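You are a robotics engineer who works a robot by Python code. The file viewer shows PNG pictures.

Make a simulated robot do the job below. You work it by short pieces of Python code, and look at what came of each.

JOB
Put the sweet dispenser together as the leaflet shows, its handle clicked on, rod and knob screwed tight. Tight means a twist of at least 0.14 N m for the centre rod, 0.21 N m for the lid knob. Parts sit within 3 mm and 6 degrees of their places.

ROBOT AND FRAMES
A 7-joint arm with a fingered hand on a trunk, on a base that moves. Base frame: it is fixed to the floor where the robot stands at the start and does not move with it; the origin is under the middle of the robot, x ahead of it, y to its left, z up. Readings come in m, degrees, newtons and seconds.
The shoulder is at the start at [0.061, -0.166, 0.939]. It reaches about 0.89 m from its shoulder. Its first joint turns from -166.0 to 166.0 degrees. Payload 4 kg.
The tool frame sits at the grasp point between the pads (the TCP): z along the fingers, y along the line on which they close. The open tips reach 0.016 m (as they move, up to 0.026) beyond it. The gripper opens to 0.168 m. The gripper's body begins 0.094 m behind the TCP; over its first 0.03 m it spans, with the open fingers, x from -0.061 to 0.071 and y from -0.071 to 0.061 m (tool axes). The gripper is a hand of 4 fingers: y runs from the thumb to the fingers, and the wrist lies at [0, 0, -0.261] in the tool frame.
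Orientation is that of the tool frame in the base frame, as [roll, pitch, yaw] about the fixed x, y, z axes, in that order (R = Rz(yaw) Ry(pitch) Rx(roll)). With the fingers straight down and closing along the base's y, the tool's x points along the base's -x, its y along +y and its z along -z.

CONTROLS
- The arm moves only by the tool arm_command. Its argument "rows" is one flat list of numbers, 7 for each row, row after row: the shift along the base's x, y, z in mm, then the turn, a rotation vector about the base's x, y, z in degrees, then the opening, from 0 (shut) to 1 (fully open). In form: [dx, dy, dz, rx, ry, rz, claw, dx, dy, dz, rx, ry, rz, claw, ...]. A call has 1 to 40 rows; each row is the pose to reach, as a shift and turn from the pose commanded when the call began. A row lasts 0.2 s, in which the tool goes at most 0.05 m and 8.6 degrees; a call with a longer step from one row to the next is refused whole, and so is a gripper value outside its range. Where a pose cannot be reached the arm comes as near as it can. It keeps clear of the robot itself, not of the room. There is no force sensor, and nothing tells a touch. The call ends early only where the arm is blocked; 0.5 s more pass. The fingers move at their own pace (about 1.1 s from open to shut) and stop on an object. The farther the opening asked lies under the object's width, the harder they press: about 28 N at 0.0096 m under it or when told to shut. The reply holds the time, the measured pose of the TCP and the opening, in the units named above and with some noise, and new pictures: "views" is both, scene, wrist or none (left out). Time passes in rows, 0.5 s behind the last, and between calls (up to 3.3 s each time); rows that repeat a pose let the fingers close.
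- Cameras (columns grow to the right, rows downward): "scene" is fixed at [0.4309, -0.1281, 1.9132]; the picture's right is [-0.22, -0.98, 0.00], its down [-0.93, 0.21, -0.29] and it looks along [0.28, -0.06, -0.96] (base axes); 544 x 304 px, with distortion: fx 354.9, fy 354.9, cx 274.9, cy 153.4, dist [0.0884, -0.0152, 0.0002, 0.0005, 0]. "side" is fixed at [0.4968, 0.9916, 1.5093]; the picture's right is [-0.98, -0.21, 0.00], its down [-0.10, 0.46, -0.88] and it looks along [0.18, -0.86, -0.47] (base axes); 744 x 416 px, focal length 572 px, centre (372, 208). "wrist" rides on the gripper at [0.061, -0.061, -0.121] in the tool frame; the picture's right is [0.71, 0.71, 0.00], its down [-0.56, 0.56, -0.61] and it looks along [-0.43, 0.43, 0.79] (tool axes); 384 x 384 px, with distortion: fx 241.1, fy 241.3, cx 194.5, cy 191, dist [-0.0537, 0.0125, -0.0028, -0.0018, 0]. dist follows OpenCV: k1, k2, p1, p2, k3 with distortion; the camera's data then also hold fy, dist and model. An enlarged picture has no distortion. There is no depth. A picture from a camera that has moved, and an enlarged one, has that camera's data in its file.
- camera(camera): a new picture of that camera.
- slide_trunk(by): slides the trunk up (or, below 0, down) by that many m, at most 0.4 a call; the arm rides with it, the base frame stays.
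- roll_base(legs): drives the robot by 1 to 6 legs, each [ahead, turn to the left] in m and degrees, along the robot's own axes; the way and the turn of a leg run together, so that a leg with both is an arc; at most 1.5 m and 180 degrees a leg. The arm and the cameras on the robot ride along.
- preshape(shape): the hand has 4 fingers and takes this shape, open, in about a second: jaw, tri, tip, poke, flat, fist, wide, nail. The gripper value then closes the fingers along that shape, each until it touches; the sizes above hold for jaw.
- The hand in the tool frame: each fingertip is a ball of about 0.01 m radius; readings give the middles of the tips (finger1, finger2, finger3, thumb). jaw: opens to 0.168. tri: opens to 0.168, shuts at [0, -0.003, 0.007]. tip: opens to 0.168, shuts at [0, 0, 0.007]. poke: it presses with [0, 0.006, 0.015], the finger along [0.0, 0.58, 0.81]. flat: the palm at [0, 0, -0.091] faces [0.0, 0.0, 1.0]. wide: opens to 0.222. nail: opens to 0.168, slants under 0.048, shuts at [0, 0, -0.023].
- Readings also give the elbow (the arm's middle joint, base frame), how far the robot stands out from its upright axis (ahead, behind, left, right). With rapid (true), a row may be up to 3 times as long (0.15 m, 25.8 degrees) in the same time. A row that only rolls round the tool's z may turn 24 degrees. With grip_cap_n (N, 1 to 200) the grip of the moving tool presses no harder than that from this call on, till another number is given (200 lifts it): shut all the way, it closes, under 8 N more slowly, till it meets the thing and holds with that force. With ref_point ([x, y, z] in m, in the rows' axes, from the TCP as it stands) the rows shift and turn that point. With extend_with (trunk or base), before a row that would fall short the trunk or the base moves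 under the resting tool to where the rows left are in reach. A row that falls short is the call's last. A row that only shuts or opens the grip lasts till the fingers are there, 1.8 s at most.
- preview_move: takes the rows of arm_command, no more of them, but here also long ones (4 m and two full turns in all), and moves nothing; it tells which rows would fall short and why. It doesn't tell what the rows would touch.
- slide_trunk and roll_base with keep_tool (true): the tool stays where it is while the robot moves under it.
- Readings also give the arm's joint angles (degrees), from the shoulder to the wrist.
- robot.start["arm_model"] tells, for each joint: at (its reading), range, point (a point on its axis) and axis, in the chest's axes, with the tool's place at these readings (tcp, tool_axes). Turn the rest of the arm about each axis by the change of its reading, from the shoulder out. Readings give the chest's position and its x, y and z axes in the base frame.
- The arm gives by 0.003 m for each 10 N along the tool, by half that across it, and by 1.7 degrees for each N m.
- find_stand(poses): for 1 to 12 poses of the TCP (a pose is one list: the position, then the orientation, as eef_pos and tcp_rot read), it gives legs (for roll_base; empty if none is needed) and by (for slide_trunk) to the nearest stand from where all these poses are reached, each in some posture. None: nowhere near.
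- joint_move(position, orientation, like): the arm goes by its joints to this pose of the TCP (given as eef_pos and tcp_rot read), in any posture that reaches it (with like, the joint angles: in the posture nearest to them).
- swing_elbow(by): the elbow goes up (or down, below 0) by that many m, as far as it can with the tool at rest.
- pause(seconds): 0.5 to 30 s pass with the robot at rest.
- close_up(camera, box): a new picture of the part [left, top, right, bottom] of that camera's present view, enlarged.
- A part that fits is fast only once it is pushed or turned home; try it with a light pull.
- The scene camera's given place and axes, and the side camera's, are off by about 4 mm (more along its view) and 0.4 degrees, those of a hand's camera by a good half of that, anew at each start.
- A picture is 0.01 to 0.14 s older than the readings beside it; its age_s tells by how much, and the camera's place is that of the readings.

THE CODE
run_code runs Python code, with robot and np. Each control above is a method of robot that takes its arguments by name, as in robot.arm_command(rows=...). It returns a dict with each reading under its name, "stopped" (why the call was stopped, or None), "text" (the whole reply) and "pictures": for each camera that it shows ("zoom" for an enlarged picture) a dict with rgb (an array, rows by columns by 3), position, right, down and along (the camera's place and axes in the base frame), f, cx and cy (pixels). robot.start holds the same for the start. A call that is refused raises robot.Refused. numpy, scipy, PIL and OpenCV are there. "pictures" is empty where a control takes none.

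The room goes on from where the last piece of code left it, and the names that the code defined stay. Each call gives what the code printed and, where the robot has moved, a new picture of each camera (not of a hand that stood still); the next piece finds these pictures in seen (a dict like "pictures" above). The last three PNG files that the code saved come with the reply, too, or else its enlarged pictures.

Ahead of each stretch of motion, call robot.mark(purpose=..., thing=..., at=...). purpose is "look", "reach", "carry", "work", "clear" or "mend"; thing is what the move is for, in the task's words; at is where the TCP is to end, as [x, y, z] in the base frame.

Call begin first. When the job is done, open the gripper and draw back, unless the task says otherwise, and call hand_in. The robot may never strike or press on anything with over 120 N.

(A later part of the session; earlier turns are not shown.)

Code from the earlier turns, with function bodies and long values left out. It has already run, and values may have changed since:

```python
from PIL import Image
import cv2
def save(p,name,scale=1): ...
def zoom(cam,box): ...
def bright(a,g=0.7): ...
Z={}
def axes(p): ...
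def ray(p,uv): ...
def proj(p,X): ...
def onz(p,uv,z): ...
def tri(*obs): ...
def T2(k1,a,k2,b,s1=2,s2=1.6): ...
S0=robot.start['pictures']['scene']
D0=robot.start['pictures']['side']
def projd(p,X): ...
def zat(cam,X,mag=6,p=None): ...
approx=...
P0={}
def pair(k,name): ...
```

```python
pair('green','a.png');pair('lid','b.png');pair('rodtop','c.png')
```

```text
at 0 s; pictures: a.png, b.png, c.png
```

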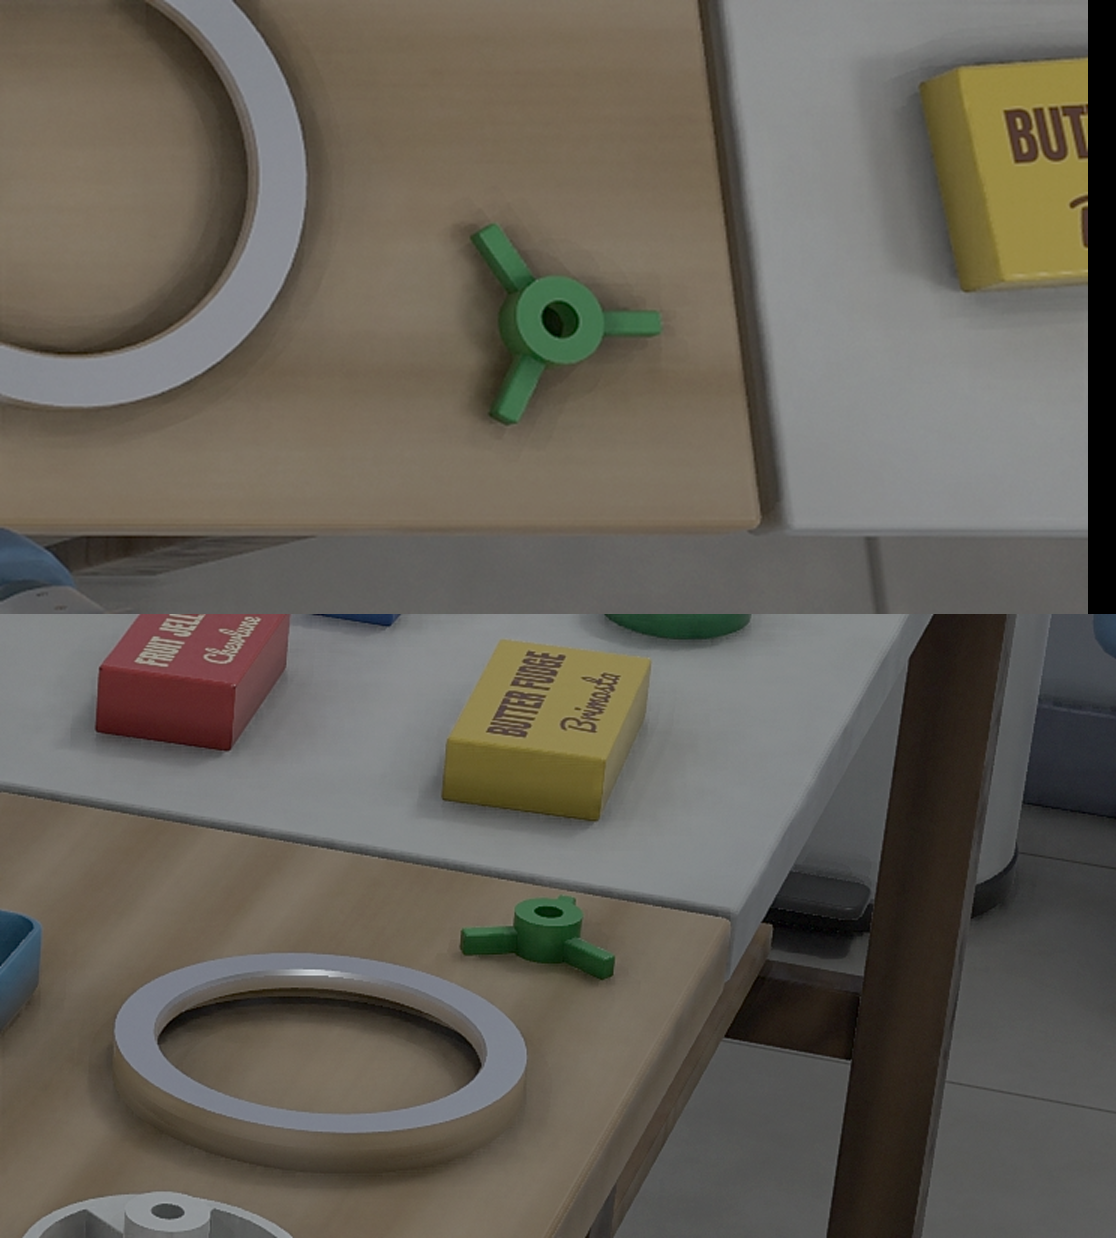

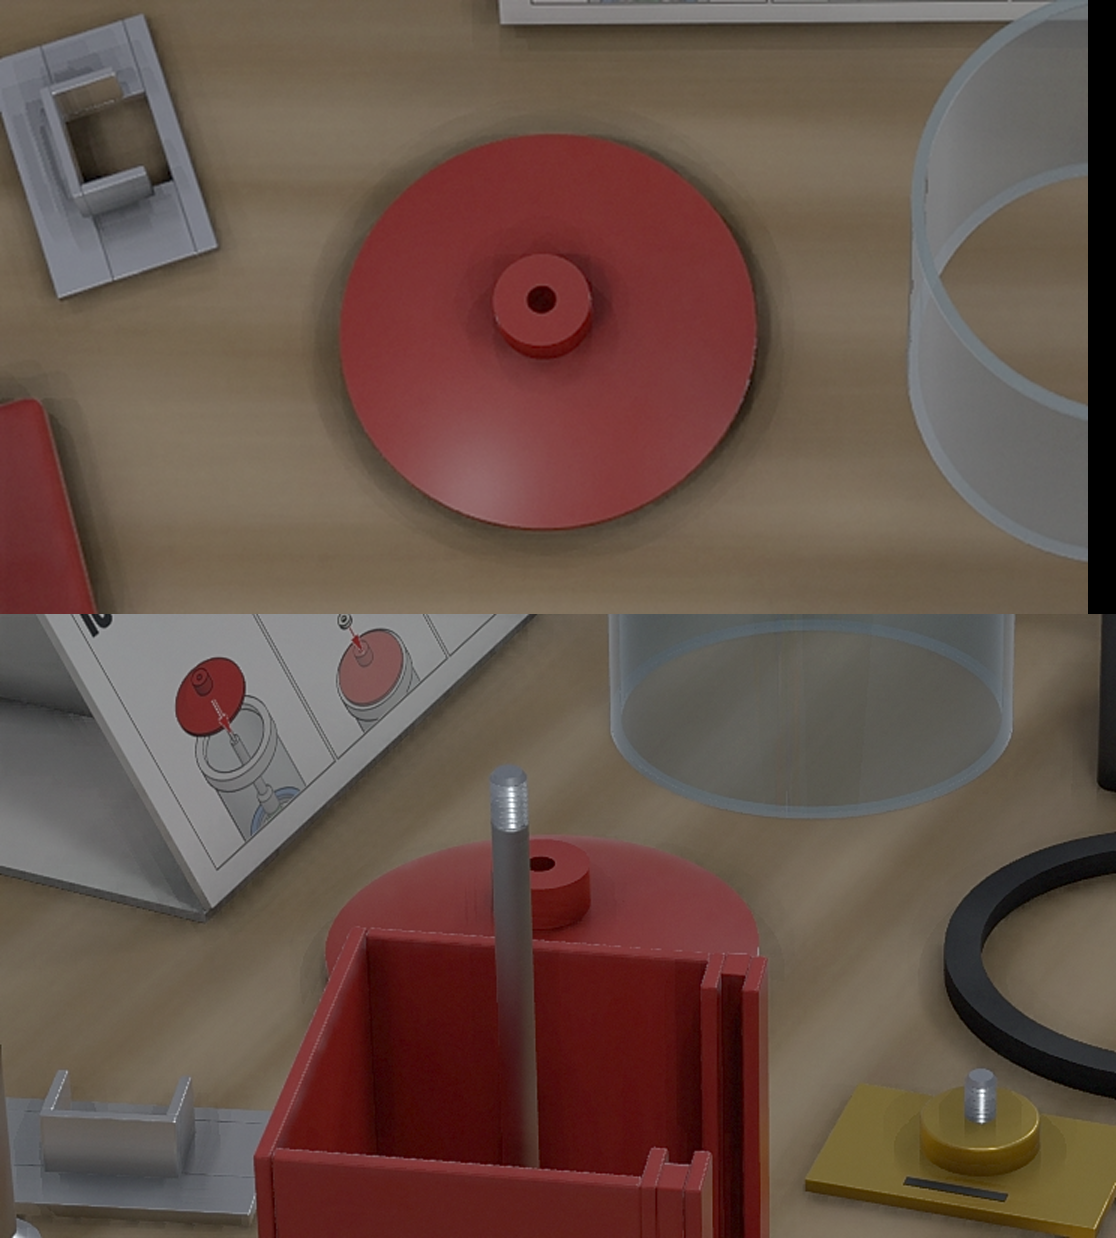

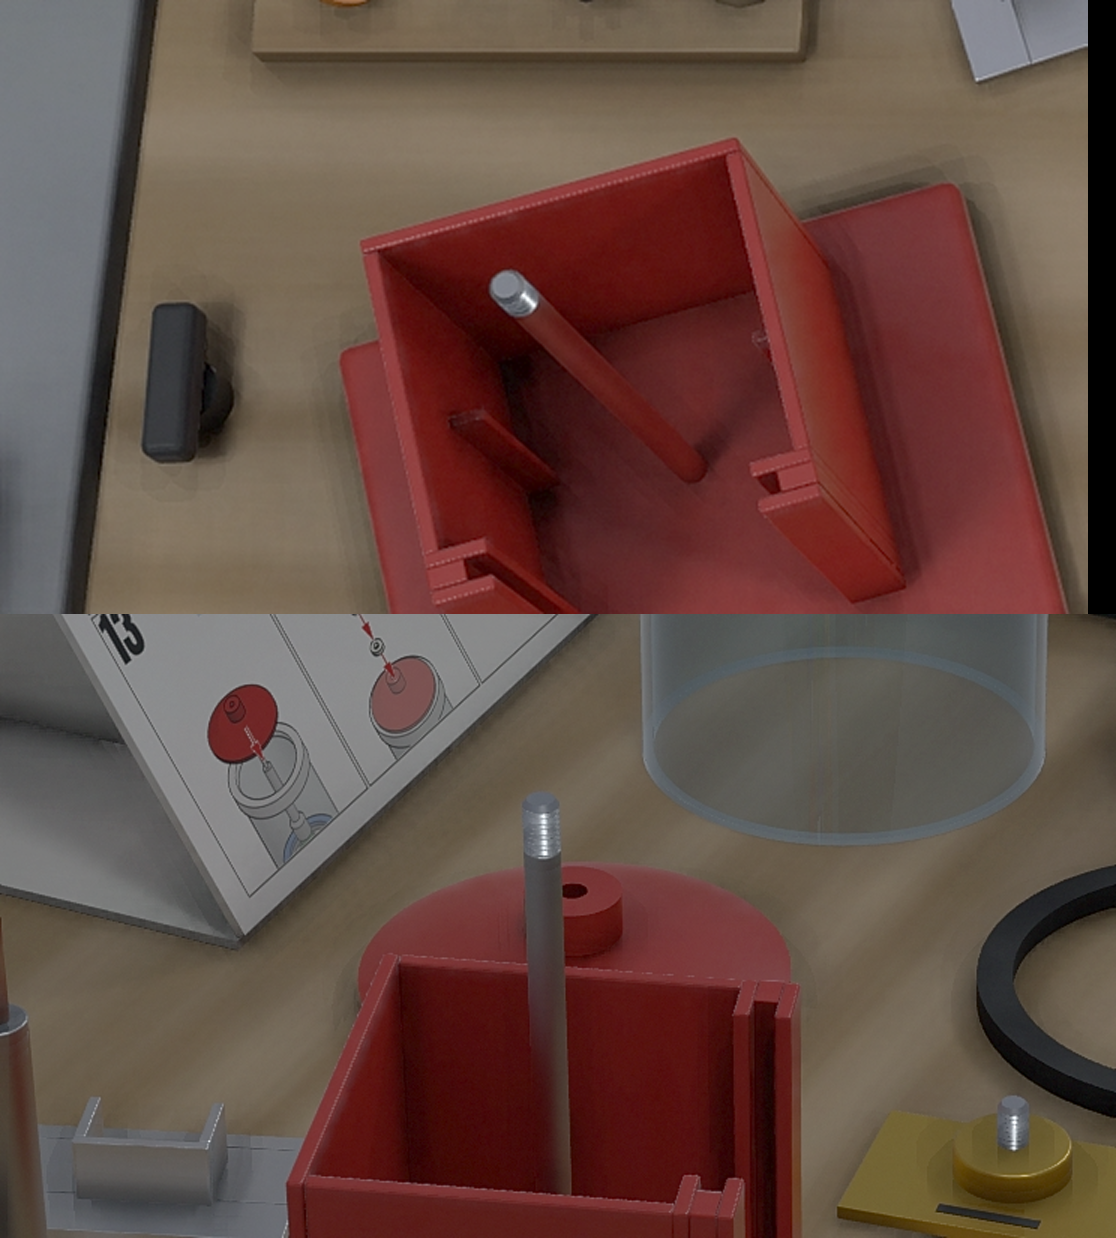

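```python
lib=r'''
import numpy as np, cv2, copy
from PIL import Image
from scipy.spatial.transform import Rotation as Rot
from scipy.optimize import least_squares
from scipy import ndimage as ndi
CAL={'scene':np.zeros(6),'side':np.zeros(6),'wrist':np.zeros(6)}   # camera-frame shift (m), turn (rad)
VERR={}
def axes0(p):
    if '_R' not in p:
        R=np.array([p['right'],p['down'],p['along']],float)
        U,S,Vt=np.linalg.svd(R); p['_R']=U@Vt
    return p['_R']
def campose(p,cal=None,verr=None):
    cal=cal or CAL; verr=VERR if verr is None else verr
    c=cal[p['cam']]; R=axes0(p)
    if p.get('vid') in verr: c=c+verr[p['vid']]
    return np.array(p['position'],float)+R.T@c[:3], Rot.from_rotvec(c[3:]).as_matrix().T@R
def proj(p,X,cal=None,verr=None):
    o,R=campose(p,cal,verr); c=(np.asarray(X,float)-o)@R.T
    x=c[...,0]/c[...,2]; y=c[...,1]/c[...,2]
    if p.get('dist') is not None:
        k1,k2,p1,p2,k3=p['dist']; r2=x*x+y*y; g=1+k1*r2+k2*r2**2+k3*r2**3
        x,y=x*g+2*p1*x*y+p2*(r2+2*x*x), y*g+p1*(r2+2*y*y)+2*p2*x*y
    return np.stack([p['f']*x+p['cx']-PO,p.get('fy',p['f'])*y+p['cy']-PO],-1)
PO=0.5
def ray(p,uv):
    o,R=campose(p)
    x=(uv[0]+PO-p['cx'])/p['f']; y=(uv[1]+PO-p['cy'])/p.get('fy',p['f'])
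    if p.get('dist') is not None:
        x,y=cv2.undistortPoints(np.array([[[x,y]]],float),np.eye(3),np.array(p['dist'],float))[0,0]
    d=R.T@np.array([x,y,1.0]); return o,d/np.linalg.norm(d)
def onz(p,uv,z):
    o,d=ray(p,uv); return o+d*(z-o[2])/d[2]
def tri(*obs):
    A=np.zeros((3,3));b=np.zeros(3);rs=[]
    for p,uv in obs:
        o,d=ray(p,uv);M=np.eye(3)-np.outer(d,d);A+=M;b+=M@o;rs.append((o,M))
    X=np.linalg.solve(A,b)
    return X,np.array([np.linalg.norm(M@(X-o))*1000 for o,M in rs])
def px(uv,s):  # pixel picked in a picture scaled by s
    return (np.array(uv,float)+0.5)/s-0.5
def bright(a,g=0.7):
    return (255*(np.asarray(a)/255.0)**g).clip(0,255).astype(np.uint8)
def circ(c,r,a0=0,a1=360,n=72,R=None):
    a=np.radians(np.linspace(a0,a1,n,endpoint=abs(a1-a0)<359))
    P=np.stack([r*np.cos(a),r*np.sin(a),0*a],-1); T=np.stack([-np.sin(a),np.cos(a),0*a],-1)
    if R is not None: P=P@R.T; T=T@R.T
    return np.asarray(c,float)+P,T
def seg(a,b,n=12,m=0.1):
    a=np.asarray(a,float);b=np.asarray(b,float);t=np.linspace(m,1-m,n)[:,None]
    return a+(b-a)*t,np.tile((b-a)/np.linalg.norm(b-a),(n,1))
def sil(p,a,b,r,side,n=12,m=0.05):
    a=np.asarray(a,float);b=np.asarray(b,float);o,_=campose(p);ax=(b-a)/np.linalg.norm(b-a)
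    v=a-o; v=v-ax*(v@ax); D=np.linalg.norm(v); v/=D; s=np.cross(v,ax)
    off=r*(side*s*np.sqrt(1-(r/D)**2)-v*r/D)
    return seg(a+off,b+off,n,m)
def ball(p,c,r,a0=0,a1=360,n=36):
    o,R=campose(p); v=np.asarray(c)-o; D=np.linalg.norm(v); v/=D
    e1=R[0]-v*(R[0]@v); e1/=np.linalg.norm(e1); e2=np.cross(v,e1)
    return circ(np.asarray(c)-v*r*r/D,r*np.sqrt(1-(r/D)**2),a0,a1,n,np.stack([e1,e2,v],1))
def smooth(p):
    if '_s' not in p:
        a=np.sqrt(np.asarray(p['rgb'],float)*255); p['_s']=[ndi.gaussian_filter(a[...,i],0.7) for i in range(3)]
    return p['_s']
def edges(p,P,T,w,pol=0):
    uv=proj(p,P); t=proj(p,P+1e-4*T)-uv; t/=np.linalg.norm(t,axis=1)[:,None]+1e-12
    n=np.stack([t[:,1],-t[:,0]],1); s=np.arange(-w-1,w+1.01,0.25); S=smooth(p); H,W=S[0].shape
    G=[]
    for ch in S:
        v=0
        for k in (-1.5,0,1.5):
            q=uv[:,None,:]+s[None,:,None]*n[:,None,:]+k*t[:,None,:]
            v=v+ndi.map_coordinates(ch,[q[...,1],q[...,0]],order=1,mode='nearest')/3
        G.append(ndi.gaussian_filter1d(v,1.5,axis=1,order=1,mode='nearest')*4)
    G=np.array(G); g=np.sqrt((G**2).sum(0))
    if pol: g=g*(np.sign(G.sum(0))==pol)
    pk=np.zeros_like(g,bool); pk[:,1:-1]=(g[:,1:-1]>=g[:,:-2])&(g[:,1:-1]>=g[:,2:])
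    sc=g*pk*np.exp(-0.5*(s/(0.8*w))**2)*(abs(s)<=w); i=sc.argmax(1).clip(1,len(s)-2); k=np.arange(len(i))
    a,b,c=g[k,i-1],g[k,i],g[k,i+1]; d=s[i]+0.25*np.clip(0.5*(a-c)/(a-2*b+c-1e-9),-1,1)
    ok=(sc[k,i]>0)&(b>3)&(uv[:,0]>3)&(uv[:,0]<W-4)&(uv[:,1]>3)&(uv[:,1]<H-4)
    return uv+d[:,None]*n,n,ok*np.clip(b/10,0,1)
def cat(cs): return np.concatenate([c[0] for c in cs]),np.concatenate([c[1] for c in cs])
class Obj:
    def __init__(s,name,x,fn,views,sig=None):
        s.name=name;s.x=np.array(x,float);s.x0=s.x.copy();s.fn=fn;s.views=list(views);s.sig=None if sig is None else np.array(sig,float);s.E=[]
    def measure(s,w):
        s.E=[edges(p,*cat(s.fn(s.x,p)),w) for p in s.views]
    def res(s,x,cal=None,verr=None):
        r=[]
        for p,(uv,n,wt) in zip(s.views,s.E):
            r.append(((proj(p,cat(s.fn(x,p))[0],cal,verr)-uv)*n).sum(1)*wt)
        if s.sig is not None: r.append((x-s.x0)/s.sig*0.5)
        return np.concatenate(r)
    def fit(s,ws=(6,3,2)):
        for w in ws:
            s.measure(w); o=least_squares(s.res,s.x,loss='cauchy',f_scale=max(0.4,w/5),x_scale=1e-3); s.x=o.x
        s.measure(ws[-1]); return s.x
    def rep(s):
        out=[]
        for p,(uv,n,wt) in zip(s.views,s.E):
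            d=((proj(p,cat(s.fn(s.x,p))[0])-uv)*n).sum(1); m=wt>0.3
            out.append('%s %.2fpx %d/%d'%(p['cam'],np.median(abs(d[m])) if m.any() else -1,(m&(abs(d)<0.8)).sum(),len(d)))
        print(s.name,np.round(s.x,4),out)
def draw(p,curves,s=2,g=0.7,crop=None,col=(0,255,0)):
    a=cv2.resize(bright(p['rgb'],g),None,fx=s,fy=s,interpolation=cv2.INTER_CUBIC); UV=[]
    for c in curves:
        P=c[0] if isinstance(c,tuple) else np.atleast_2d(c)
        for u,v in (proj(p,P)+0.5)*s-0.5:
            if abs(u)<1e4 and abs(v)<1e4: cv2.circle(a,(int(round(u*8)),int(round(v*8))),8,col,-1,cv2.LINE_AA,3); UV.append((u,v))
    if crop and UV:
        UV=np.array(UV); l,t=np.maximum(UV.min(0)-crop,0).astype(int); r,b=(UV.max(0)+crop).astype(int); a=a[t:max(b,t+1),l:max(r,l+1)]
    return a
def tile(ims,name,W=1500):
    ims=[i for i in ims if i.size]
    W=max(W,max(i.shape[1] for i in ims)); x=y=h=0;pos=[]
    for i in ims:
        if x+i.shape[1]>W: x=0;y+=h+4;h=0
        pos.append((x,y));x+=i.shape[1]+4;h=max(h,i.shape[0])
    o=np.zeros((y+h,max(a+i.shape[1] for (a,b),i in zip(pos,ims)),3),np.uint8)
    for (a,b),i in zip(pos,ims): o[b:b+i.shape[0],a:a+i.shape[1]]=i
    Image.fromarray(o).save(name)
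def show(objs,name,s=2,crop=25,W=1500):
    tile([draw(p,o.fn(o.x,p),s,crop=crop) for o in objs for p in o.views],name,W)
'''
open('lib.py','w').write(lib); exec(lib)
for k,z in Z.items(): z['cam']='side' if k.startswith('s') else 'scene'
S0['cam']='scene'; D0['cam']='side'; W0=robot.start['pictures']['wrist']; W0['cam']='wrist'; W0['vid']=0
def pp(k,a,b):  # picks in the pair pictures
    return [(P0[k]['scene'],px(a,2)),(P0[k]['side'],px((b[0],b[1]-614),1.5))]
PTS={
'green':pp('green',(560,319),(548,912)),
'wheel':pp('wheel',(555,312),(550,870)),
'lid':pp('lid',(541,299),(541,863)),
'post':pp('rodtop',(507,283),(541,800)),
'wwash':pp('rack',(493,345),(502,1021)),
'owash':pp('rack',(381,348),(429,1095)),
'crod':pp('hopper',(0,0),(923,686))[1:]+[(P0['rack']['scene'],px((657,174),2))],
'dish':pp('sign',(880,204),(544,700)),
'ring':pp('ring',(547,307),(536,903)),
'gpin':[(Z['front'],px((1186,109),2.4)),(Z['sbody'],px((1021,222),1.8))],
'g2':[(Z['front'],px((1085,310),2.4)),(Z['sbody'],px((1160,405),1.8))],
'g3':[(Z['front'],px((1292,286),2.4)),(Z['sbody'],px((1214,289),1.8))],
'hop':pp('hopper',(526,261),(510,817)),
'blue':pp('blue',(539,305),(514,903)),
'wallBL':[(Z['body'],px((361,185),2.4)),(Z['sbody'],px((150,318),1.8))],
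'wallBR':[(Z['body'],px((813,61),2.4)),(Z['sbody'],px((267,43),1.8))],
}
names=list(PTS); X0=np.array([tri(*PTS[k])[0] for k in names])
def resf(x):
    cal={'scene':x[:6],'side':x[6:12]}; X=x[12:].reshape(-1,3); r=[]
    for k,Xi in zip(names,X):
        for p,uv in PTS[k]: r+=list((proj(p,Xi,cal)-uv)/0.7)
    s=np.array([.003,.003,.006,.005,.005,.005]); r+=list(x[:6]/s)+list(x[6:12]/s)
    return np.array(r)
o=least_squares(resf,np.r_[np.zeros(12),X0.ravel()],loss='soft_l1',x_scale=1e-3)
CAL['scene']=o.x[:6].copy();CAL['side']=o.x[6:12].copy();print(CAL)
for k in names: print(k,*tri(*PTS[k]))
```

```text
{'scene': array([-0.    ,  0.0006, -0.0025,  0.0037, -0.0034, -0.0021]), 'side': array([-0.0006,  0.0002,  0.0019, -0.0008,  0.0026, -0.0043]), 'wrist': array([0., 0., 0., 0., 0., 0.])}
green [ 0.4708 -0.5593  0.8206] [0.1519 0.1519]
wheel [ 0.57   -0.2918  0.8385] [0.0311 0.0311]
lid [ 0.8083 -0.1217  0.839 ] [0.2015 0.2015]
post [0.7541 0.0953 0.9904] [0.2067 0.2067]
wwash [0.9073 0.1361 0.8266] [0.063 0.063]
owash [0.9123 0.1654 0.8275] [0.2503 0.2503]
crod [0.8918 0.0633 0.9434] [0.0256 0.0256]
dish [ 0.5869 -0.0279  0.8169] [0.1791 0.1791]
ring [ 0.536  -0.4478  0.8211] [0.2648 0.2648]
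gpin [ 0.6809 -0.06    0.8297] [0.0978 0.0978]
g2 [ 0.6467 -0.0295  0.81  ] [0.1712 0.1712]
g3 [ 0.6425 -0.074   0.8098] [0.0245 0.0245]
hop [ 1.0366 -0.0135  0.8455] [0.0215 0.0215]
blue [1.051  0.1251 0.8156] [0.2843 0.2843]
wallBL [0.7963 0.145  0.9221] [0.1744 0.1744]
wallBR [0.803  0.0527 0.9223] [0.2725 0.2725]
at 0 s; pictures: none, as the robot has not moved
```

```python
def V(k): return [P0[k]['scene'],P0[k]['side']]
def ringfn(x,p): return [circ(x[:3],r,n=int(np.clip(r*2000,24,90))) for r in x[3:]]
O={}
def mk(name,x,views,fn=ringfn,ws=(6,3,2),sig=None):
    o=Obj(name,x,fn,views,sig); o.fit(ws); o.rep(); O[name]=o; return o
g=lambda k:list(tri(*PTS[k])[0])
mk('dish',g('dish')+[0.0265,0.023],V('sign'),ws=(4,3,2))
mk('ring',g('ring')+[0.0635,0.051],V('ring'))
mk('hop',g('hop')+[0.047,0.044],V('hopper'),ws=(3,2,2))
mk('blue',g('blue')+[0.0515],V('blue'))
mk('wheelhub',g('wheel')+[0.012,0.005],V('wheel'),ws=(3,2,2))
mk('lidhub',g('lid')+[0.013,0.004],V('lid'),ws=(3,2,2))
mk('green',g('green')+[0.0115,0.005],V('green'),ws=(3,2,2))
mk('wwash',g('wwash')+[0.0115,0.0045],V('rack'),ws=(3,2,2))
mk('gasket',[0.640,-0.155,0.813,0.065,0.0555],V('gasket'),ws=(8,4,2))
mk('glasstop',[0.768,-0.273,0.925,0.06,0.057],V('glass'),ws=(8,4,2))
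show([O[k] for k in ['dish','ring','hop','blue']],'a.png',1.5)
show([O[k] for k in ['wheelhub','lidhub','green','wwash','gasket','glasstop']],'b.png',1.5)
def Rtool(r): return Rot.from_euler('xyz',r['tcp_rot'],degrees=True).as_matrix()
def tipsW(r): return np.array(r['eef_pos'])+np.array(r['fingertips'])@Rtool(r).T
tw=tipsW(robot.start); print(tw)
HZ=[]
ims=[]
for cam,idx in (('side',[0,1,2,3]),('scene',[1,2])):
    for i in idx:
        z=zat(cam,tw[i]); HZ.append((z,i)); ims.append(draw(z,[ball(z,tw[i],0.01)],3,crop=70))
tile(ims,'c.png')
```

```text
Traceback (most recent call last):
  File "code16", line 8, in <module>
    mk('dish',g('dish')+[0.0265,0.023],V('sign'),ws=(4,3,2))
    ~~^^^^^^^^^^^^^^^^^^^^^^^^^^^^^^^^^^^^^^^^^^^^^^^^^^^^^^
  File "code16", line 6, in mk
    o=Obj(name,x,fn,views,sig); o.fit(ws); o.rep(); O[name]=o; return o
                                ~~~~~^^^^
ValueError: operands could not be broadcast together with shapes (84,2) (99,2)
at 0 s; pictures: none, as the robot has not moved
```

```python
def ringfn(x,p): return [circ(x[:3],r,n=60) for r in x[3:]]
mk=lambda name,x,views,fn=None,ws=(6,3,2),sig=None: _mk(name,x,views,fn or ringfn,ws,sig)
def _mk(name,x,views,fn,ws,sig):
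    o=Obj(name,x,fn,views,sig); o.fit(ws); o.rep(); O[name]=o; return o
mk('dish',g('dish')+[0.0265,0.023],V('sign'),ws=(4,3,2))
mk('ring',g('ring')+[0.0635,0.051],V('ring'))
mk('hop',g('hop')+[0.047,0.044],V('hopper'),ws=(3,2,2))
mk('blue',g('blue')+[0.0515],V('blue'))
mk('wheelhub',g('wheel')+[0.012,0.005],V('wheel'),ws=(3,2,2))
mk('lidhub',g('lid')+[0.013,0.004],V('lid'),ws=(3,2,2))
mk('green',g('green')+[0.0115,0.005],V('green'),ws=(3,2,2))
mk('wwash',g('wwash')+[0.0115,0.0045],V('rack'),ws=(3,2,2))
mk('gasket',[0.640,-0.155,0.813,0.065,0.0555],V('gasket'),ws=(8,4,2))
mk('glasstop',[0.768,-0.273,0.925,0.06,0.057],V('glass'),ws=(8,4,2))
show([O[k] for k in ['dish','ring','hop','blue']],'a.png',1.5)
show([O[k] for k in ['wheelhub','lidhub','green','wwash','gasket','glasstop']],'b.png',1.5)
def Rtool(r): return Rot.from_euler('xyz',r['tcp_rot'],degrees=True).as_matrix()
def tipsW(r): return np.array(r['eef_pos'])+np.array(r['fingertips'])@Rtool(r).T
tw=tipsW(robot.start); print(tw)
HZ=[]
ims=[]
for cam,idx in (('side',[0,1,2,3]),('scene',[1,2])):
    for i in idx:
        z=zat(cam,tw[i]); HZ.append((z,i)); ims.append(draw(z,[ball(z,tw[i],0.01)],3,crop=70))
tile(ims,'c.png')
```

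```text
dish [ 0.587  -0.0279  0.817   0.026   0.0227] ['scene 0.19px 120/120', 'side 0.15px 116/120']
ring [ 0.5368 -0.4481  0.8209  0.0625  0.0504] ['scene 0.16px 102/120', 'side 0.24px 117/120']
hop [ 1.0367 -0.0139  0.8447  0.0469  0.0442] ['scene 0.65px 65/120', 'side 0.43px 55/120']
blue [1.0514 0.1251 0.8155 0.0496] ['scene 0.34px 58/60', 'side 0.29px 46/60']
wheelhub [ 0.57   -0.2918  0.8384  0.0119  0.0046] ['scene 0.14px 119/120', 'side 0.11px 114/120']
lidhub [ 0.8085 -0.1218  0.8388  0.0129  0.0038] ['scene 0.05px 119/120', 'side 0.07px 83/120']
green [ 0.4708 -0.5592  0.8208  0.0109  0.0045] ['scene 0.09px 120/120', 'side 0.22px 111/120']
wwash [0.9075 0.1361 0.8265 0.0109 0.0043] ['scene 0.21px 115/120', 'side 0.11px 120/120']
gasket [ 0.6435 -0.1556  0.8142  0.0635  0.054 ] ['scene 0.19px 95/120', 'side 0.21px 119/120']
glasstop [ 0.7702 -0.2724  0.9274  0.0579  0.0579] ['scene 0.19px 108/120', 'side 0.71px 34/120']
[[ 0.2478 -0.3545  1.0434]
 [ 0.341  -0.262   1.0435]
 [ 0.4342 -0.3553  1.0427]
 [ 0.3412 -0.448   1.0436]]
at 0 s; pictures: a.png, b.png, c.png
```

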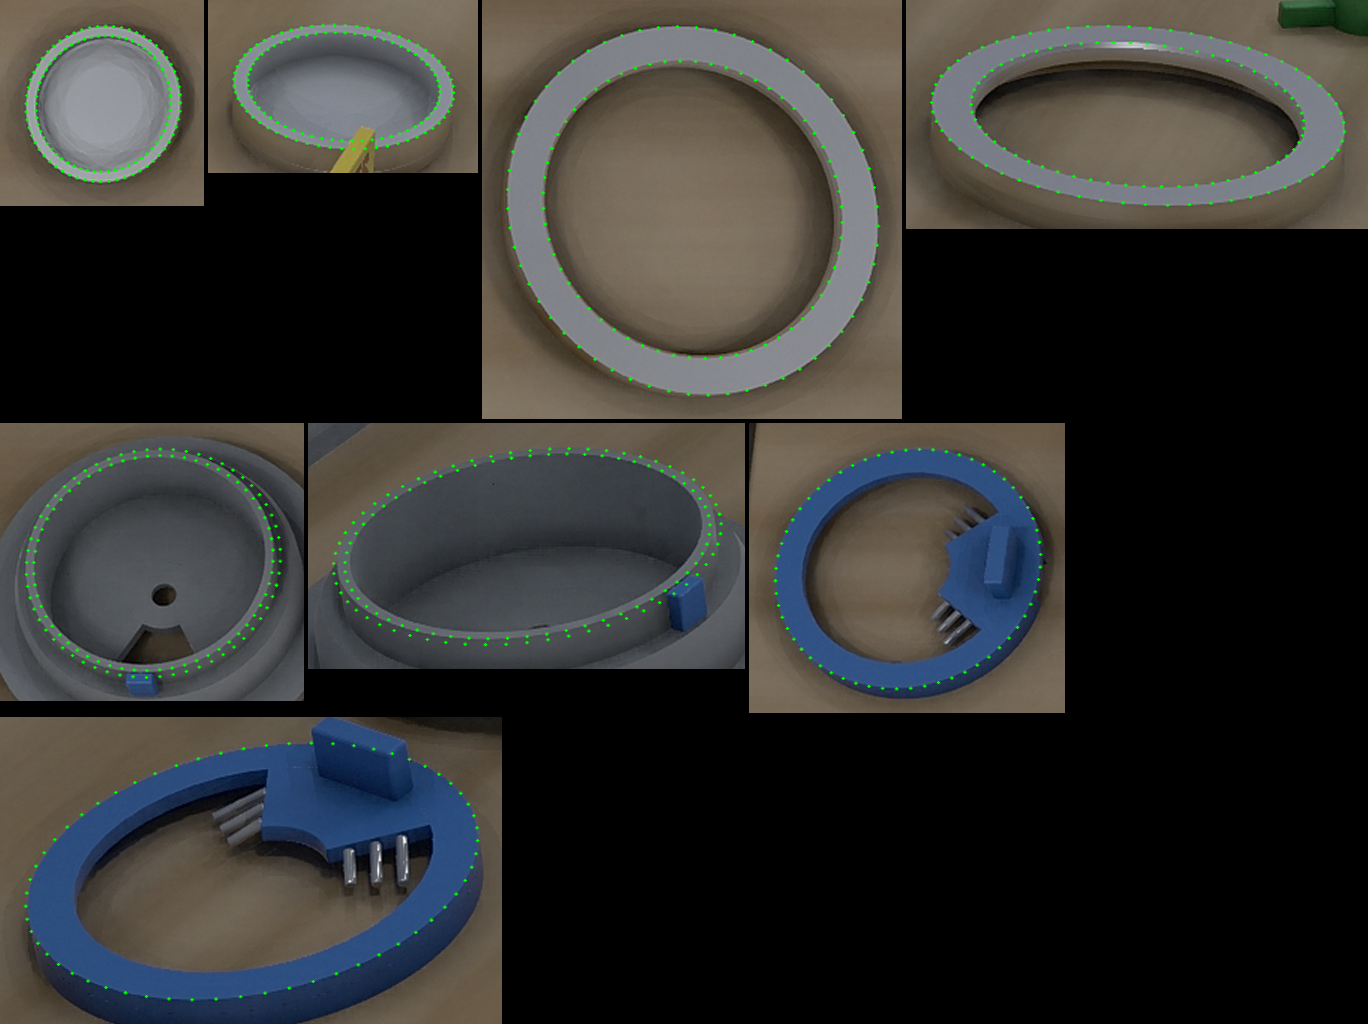

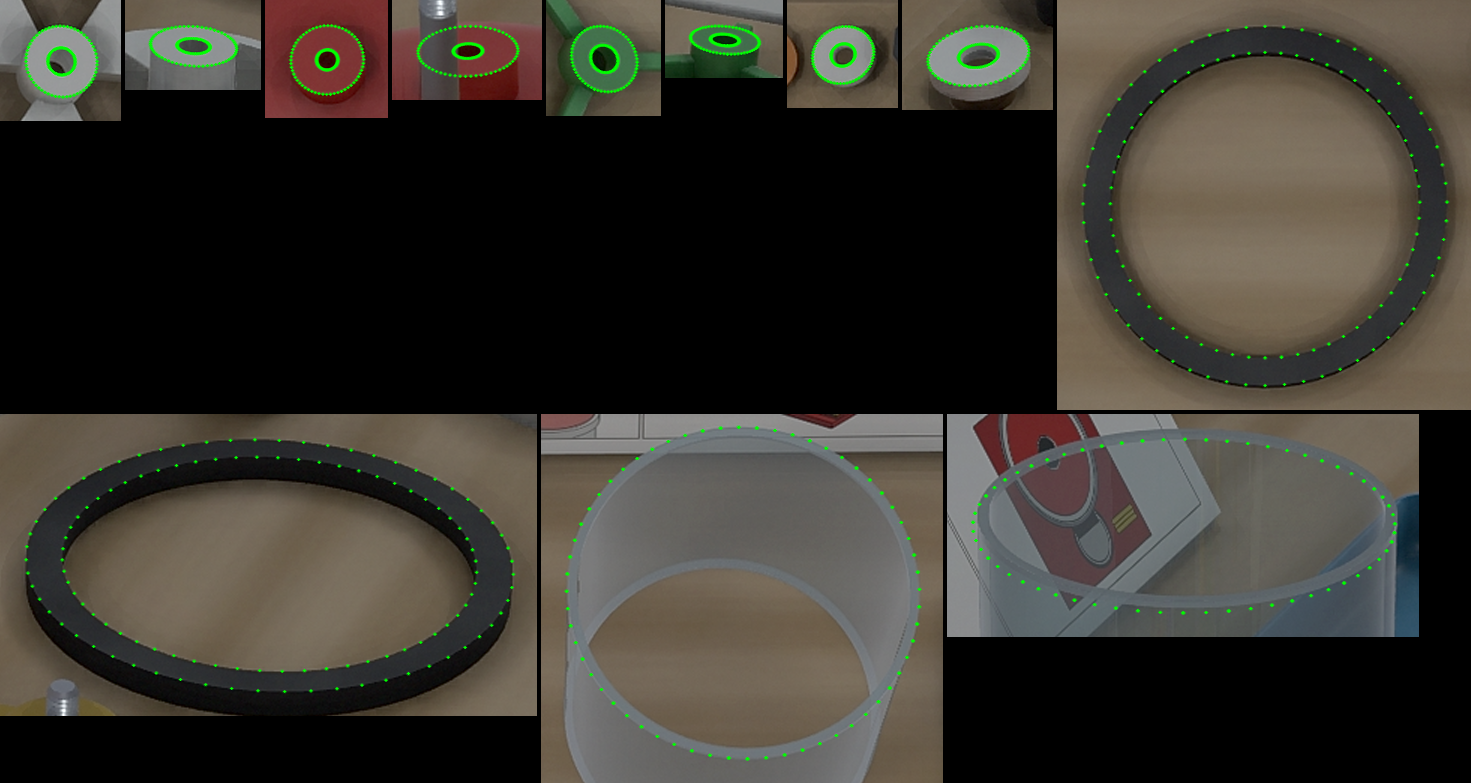

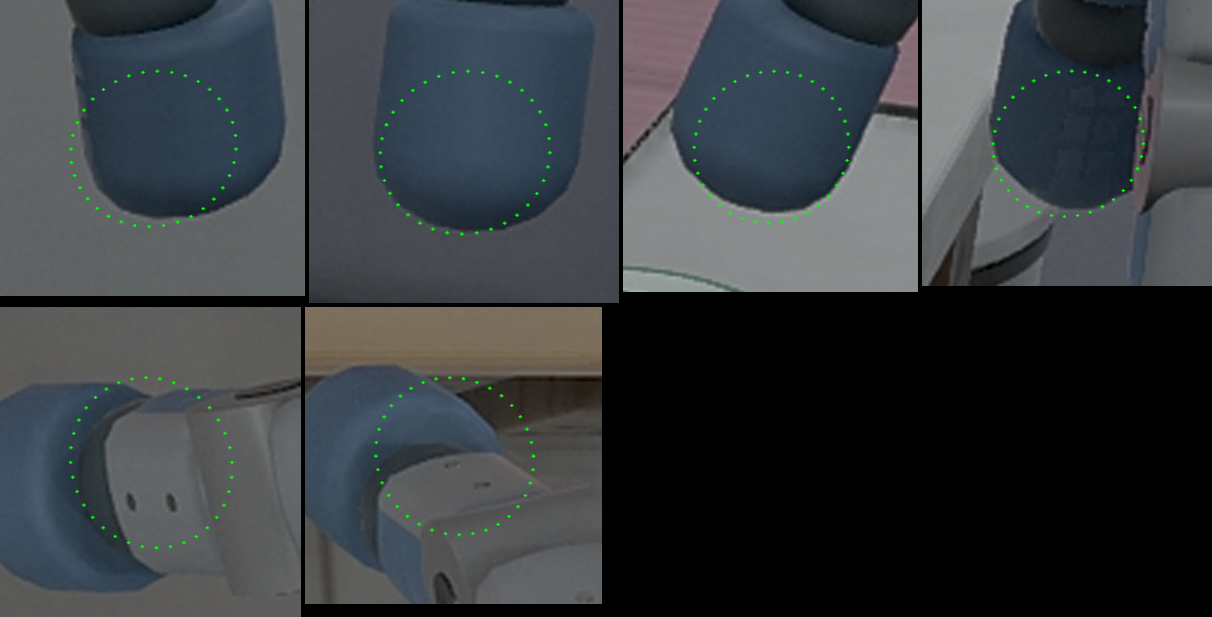

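```python
VID=[0]
def wz(X,mag=4,p=None):
    p=p or Wc
    u,v=proj(p,X); w=384/mag/2
    u=min(max(u,w),384-w); v=min(max(v,w),384-w)
    z=zoom('wrist',[u-w,v-w,u+w,v+w]); z['cam']='wrist'; z['vid']=p['vid']; return z
Wc=W0
WV={}
ims=[]
for k,m in (('dish',6),('wheelhub',6),('gasket',5),('green',6),('ring',3),('lidhub',6)):
    z=wz(O[k].x[:3],m); WV[(0,k)]=z; ims.append(draw(z,O[k].fn(O[k].x,z),1.3))
tile(ims,'a.png',1520)
down=[180,0,180]
for poses in ([[1.037,-0.014,0.835]+down,[1.051,0.125,0.82]+down],
              [[1.037,-0.014,0.835]+down,[1.051,0.125,0.82]+down,[0.47,-0.56,0.82]+down,[0.754,0.095,1.23]+down,[0.578,0.06,0.85]+down]):
    r=robot.find_stand(poses=poses); print(r)
z=zoom('side',[560,130,744,416]); z['cam']='side'; Z['sRob']=z; save(bright(z['rgb'],0.5),'b.png',1.8)
```

```text
{'stopped': None, 'text': 'legs: [[0.375, 0.0], [0.0, 60.0]]\nby: -0.1', 'legs': [[0.375, 0.0], [0.0, 60.0]], 'by': -0.1, 'pictures': {}}
{'stopped': None, 'text': 'legs: None\nby: None', 'legs': None, 'by': None, 'pictures': {}}
at 0 s; pictures: scene, wrist, side, a.png, b.png
```

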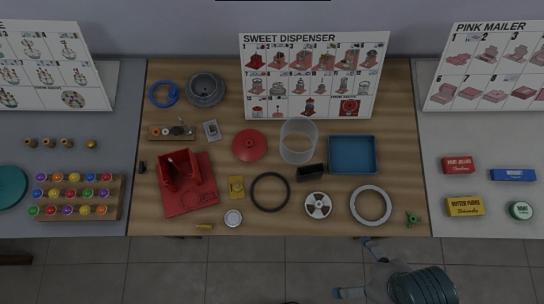

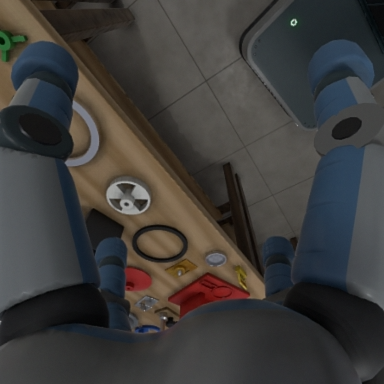

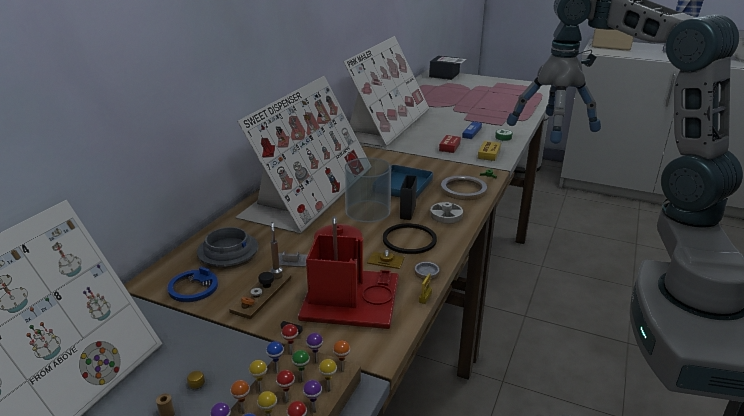

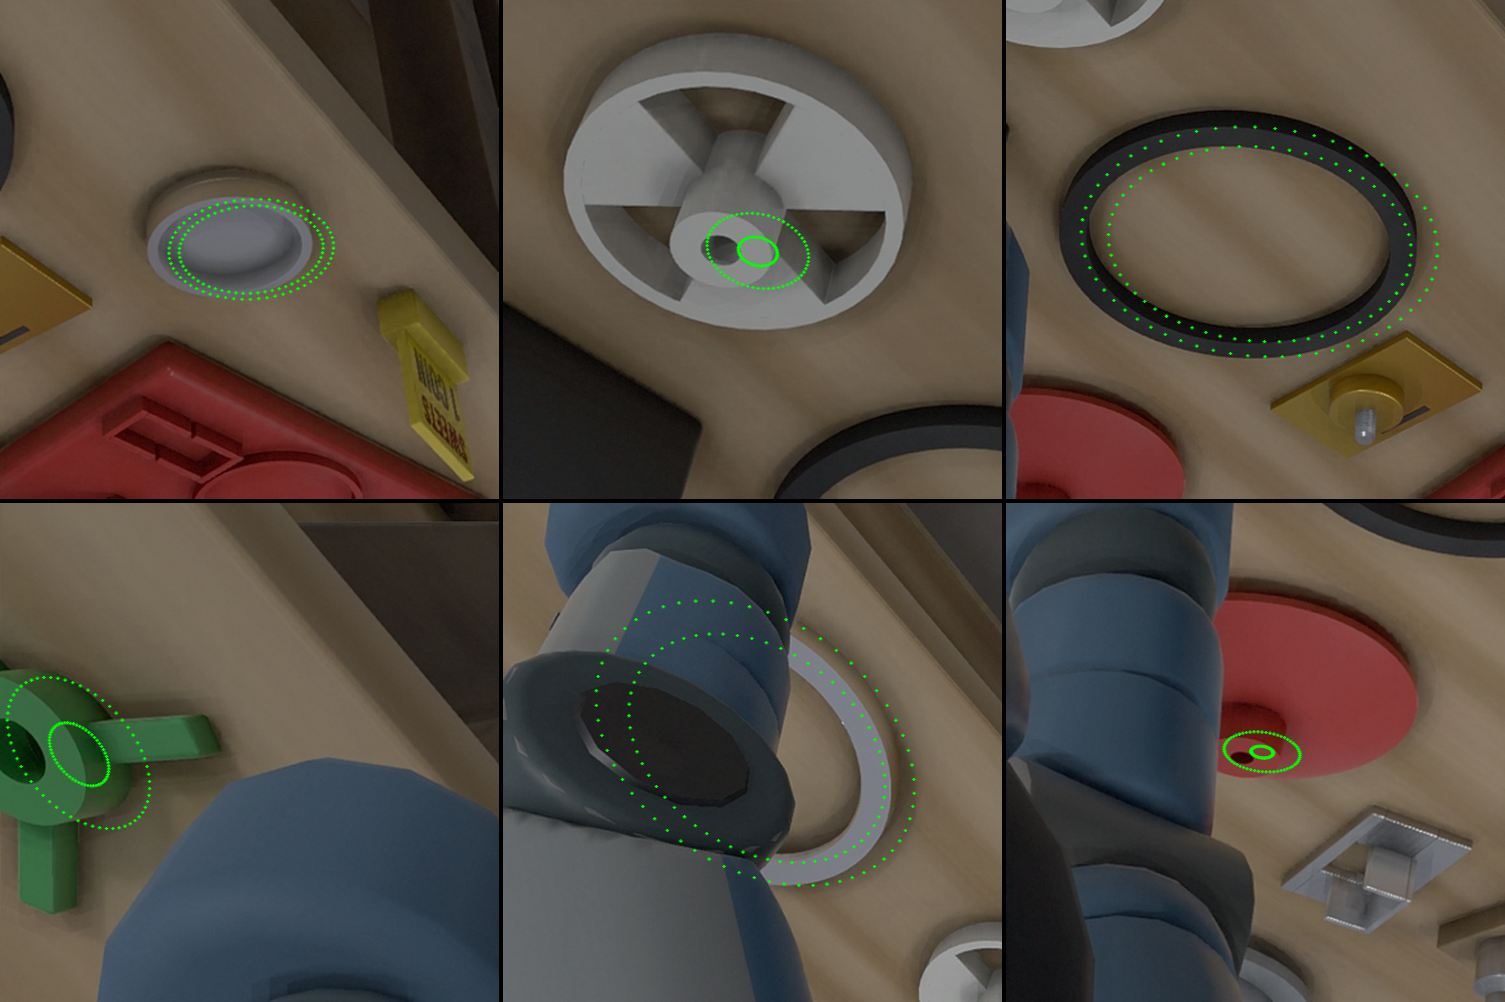

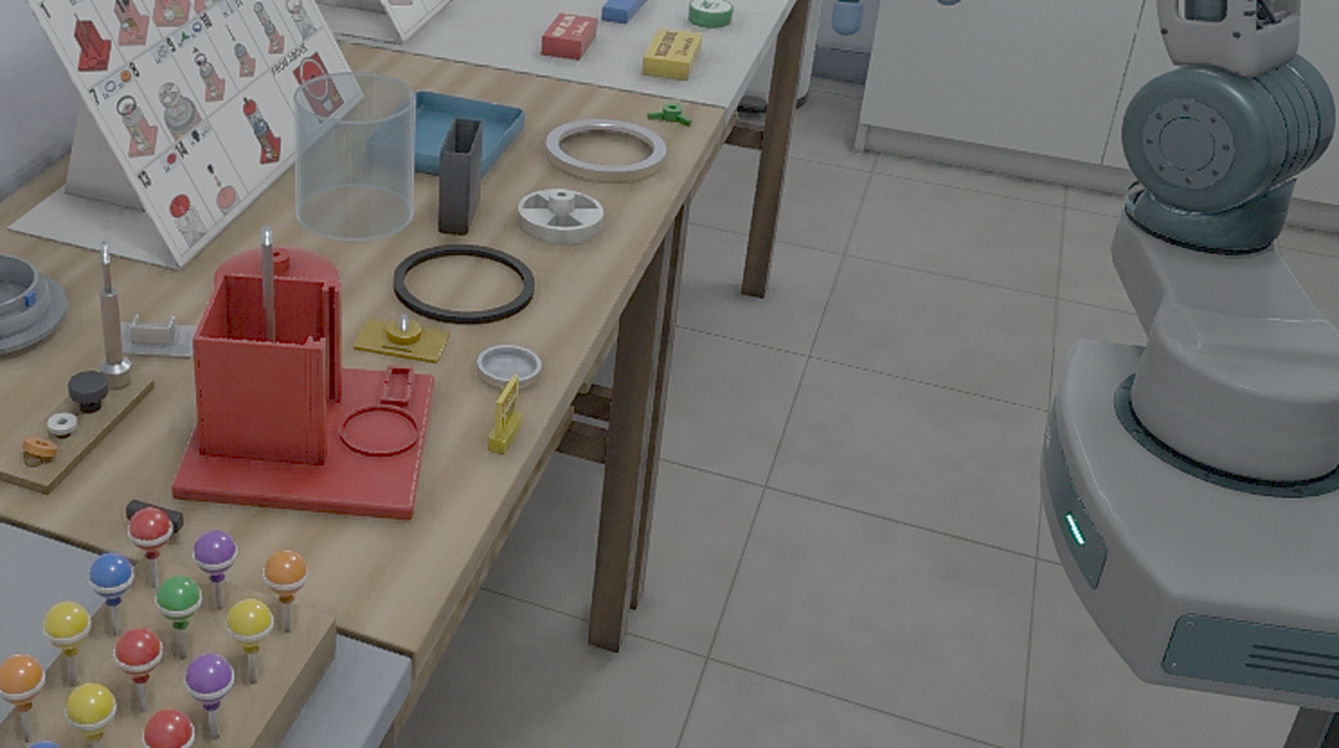

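```python
AM=robot.start['arm_model']
Q0=np.array(AM['at']);QR=np.array(AM['range']);JP=np.array(AM['point']);JA=np.array(AM['axis']);JA/=np.linalg.norm(JA,axis=1)[:,None]
def fk(q,full=False):
    R=np.eye(3);t=np.zeros(3);pts=[]
    for i in range(7):
        pts.append(R@JP[i]+t)
        Ri=Rot.from_rotvec(JA[i]*np.radians(q[i]-Q0[i])).as_matrix()
        t=t+R@(JP[i]-Ri@JP[i]);R=R@Ri
    p=R@np.array(AM['tcp'])+t;Rt=R@np.array(AM['tool_axes']).T
    return (p,Rt,np.array(pts)) if full else (p,Rt)
for q in ([0,0,0,2,0,90,0],[0,0,90,2,0,90,0],[0,0,0,90,0,90,0],[0,0,0,0,0,0,0]):
    p,Rt,pts=fk(q,True);print(q,p,Rt[:,2]);print(pts[1:])
p0=np.array(robot.start['eef_pos'])
for tgt in ([0.70,0,0.83],[0.74,0,0.83],[0.76,0,0.83],[0.78,0,0.83]):
    d=(np.array(tgt)-p0)*1000
    r=robot.preview_move(rows=list(d)+[0,0,0,0.5]); print(tgt,r['text'])
```

```text
[0, 0, 0, 2, 0, 90, 0] [0.4968 0.0001 0.5408] [ 0.9994 -0.0001 -0.0349]
[[ 0.226   0.0001 -0.0797]
 [ 0.226   0.0001  0.0001]
 [ 0.262   0.0002  0.2624]
 [ 0.2335  0.0002  0.475 ]
 [ 0.2361  0.0001  0.5499]
 [ 0.3061  0.0001  0.5474]]
[0, 0, 90, 2, 0, 90, 0] [ 0.7667 -0.     -0.2707] [-0.0349 -0.0001 -0.9994]
[[ 0.226   0.0001 -0.0797]
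 [ 0.226   0.0001  0.0001]
 [ 0.4883  0.0001 -0.0359]
 [ 0.7009  0.0001 -0.0074]
 [ 0.7758  0.     -0.01  ]
 [ 0.7734  0.     -0.08  ]]
[0, 0, 0, 90, 0, 90, 0] [0.5484 0.     0.0375] [ 0.     -0.0001 -1.    ]
[[ 0.226   0.0001 -0.0797]
 [ 0.226   0.0001  0.0001]
 [ 0.262   0.0002  0.2624]
 [ 0.4734  0.0001  0.2983]
 [ 0.5484  0.0001  0.2983]
 [ 0.5484  0.0001  0.2283]]
[0, 0, 0, 0, 0, 0, 0] [0.2261 0.0002 0.8096] [-0.      0.0001  1.    ]
[[ 0.226   0.0001 -0.0797]
 [ 0.226   0.0001  0.0001]
 [ 0.262   0.0002  0.2624]
 [ 0.2261  0.0002  0.4738]
 [ 0.2261  0.0001  0.5488]
 [ 0.2261  0.0001  0.6188]]
[0.7, 0, 0.83] every row is in reach
fingertips at the last pose, as now bent (base frame): [[0.607, 0.001, 0.822], [0.7, 0.094, 0.822], [0.793, 0.001, 0.822], [0.7, -0.092, 0.822]]
[0.74, 0, 0.83] every row is in reach
fingertips at the last pose, as now bent (base frame): [[0.647, 0.001, 0.822], [0.74, 0.094, 0.822], [0.833, 0.001, 0.822], [0.74, -0.092, 0.822]]
[0.76, 0, 0.83] every row is in reach
fingertips at the last pose, as now bent (base frame): [[0.667, 0.001, 0.822], [0.76, 0.094, 0.822], [0.853, 0.001, 0.822], [0.76, -0.092, 0.822]]
[0.78, 0, 0.83] would fall short: row 1 (row 1: the arm can't take that pose from this posture; short by 0.007 m and 0.0 degrees; the last pose is in reach with the trunk moved by 0.05 m; with extend_with the robot looks for a place from which the rows are in reach)
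fingertips at the last pose, as now bent (base frame): [[0.687, 0.001, 0.822], [0.78, 0.094, 0.822], [0.873, 0.001, 0.822], [0.78, -0.092, 0.822]]
at 0 s; pictures: scene, wrist, side
```

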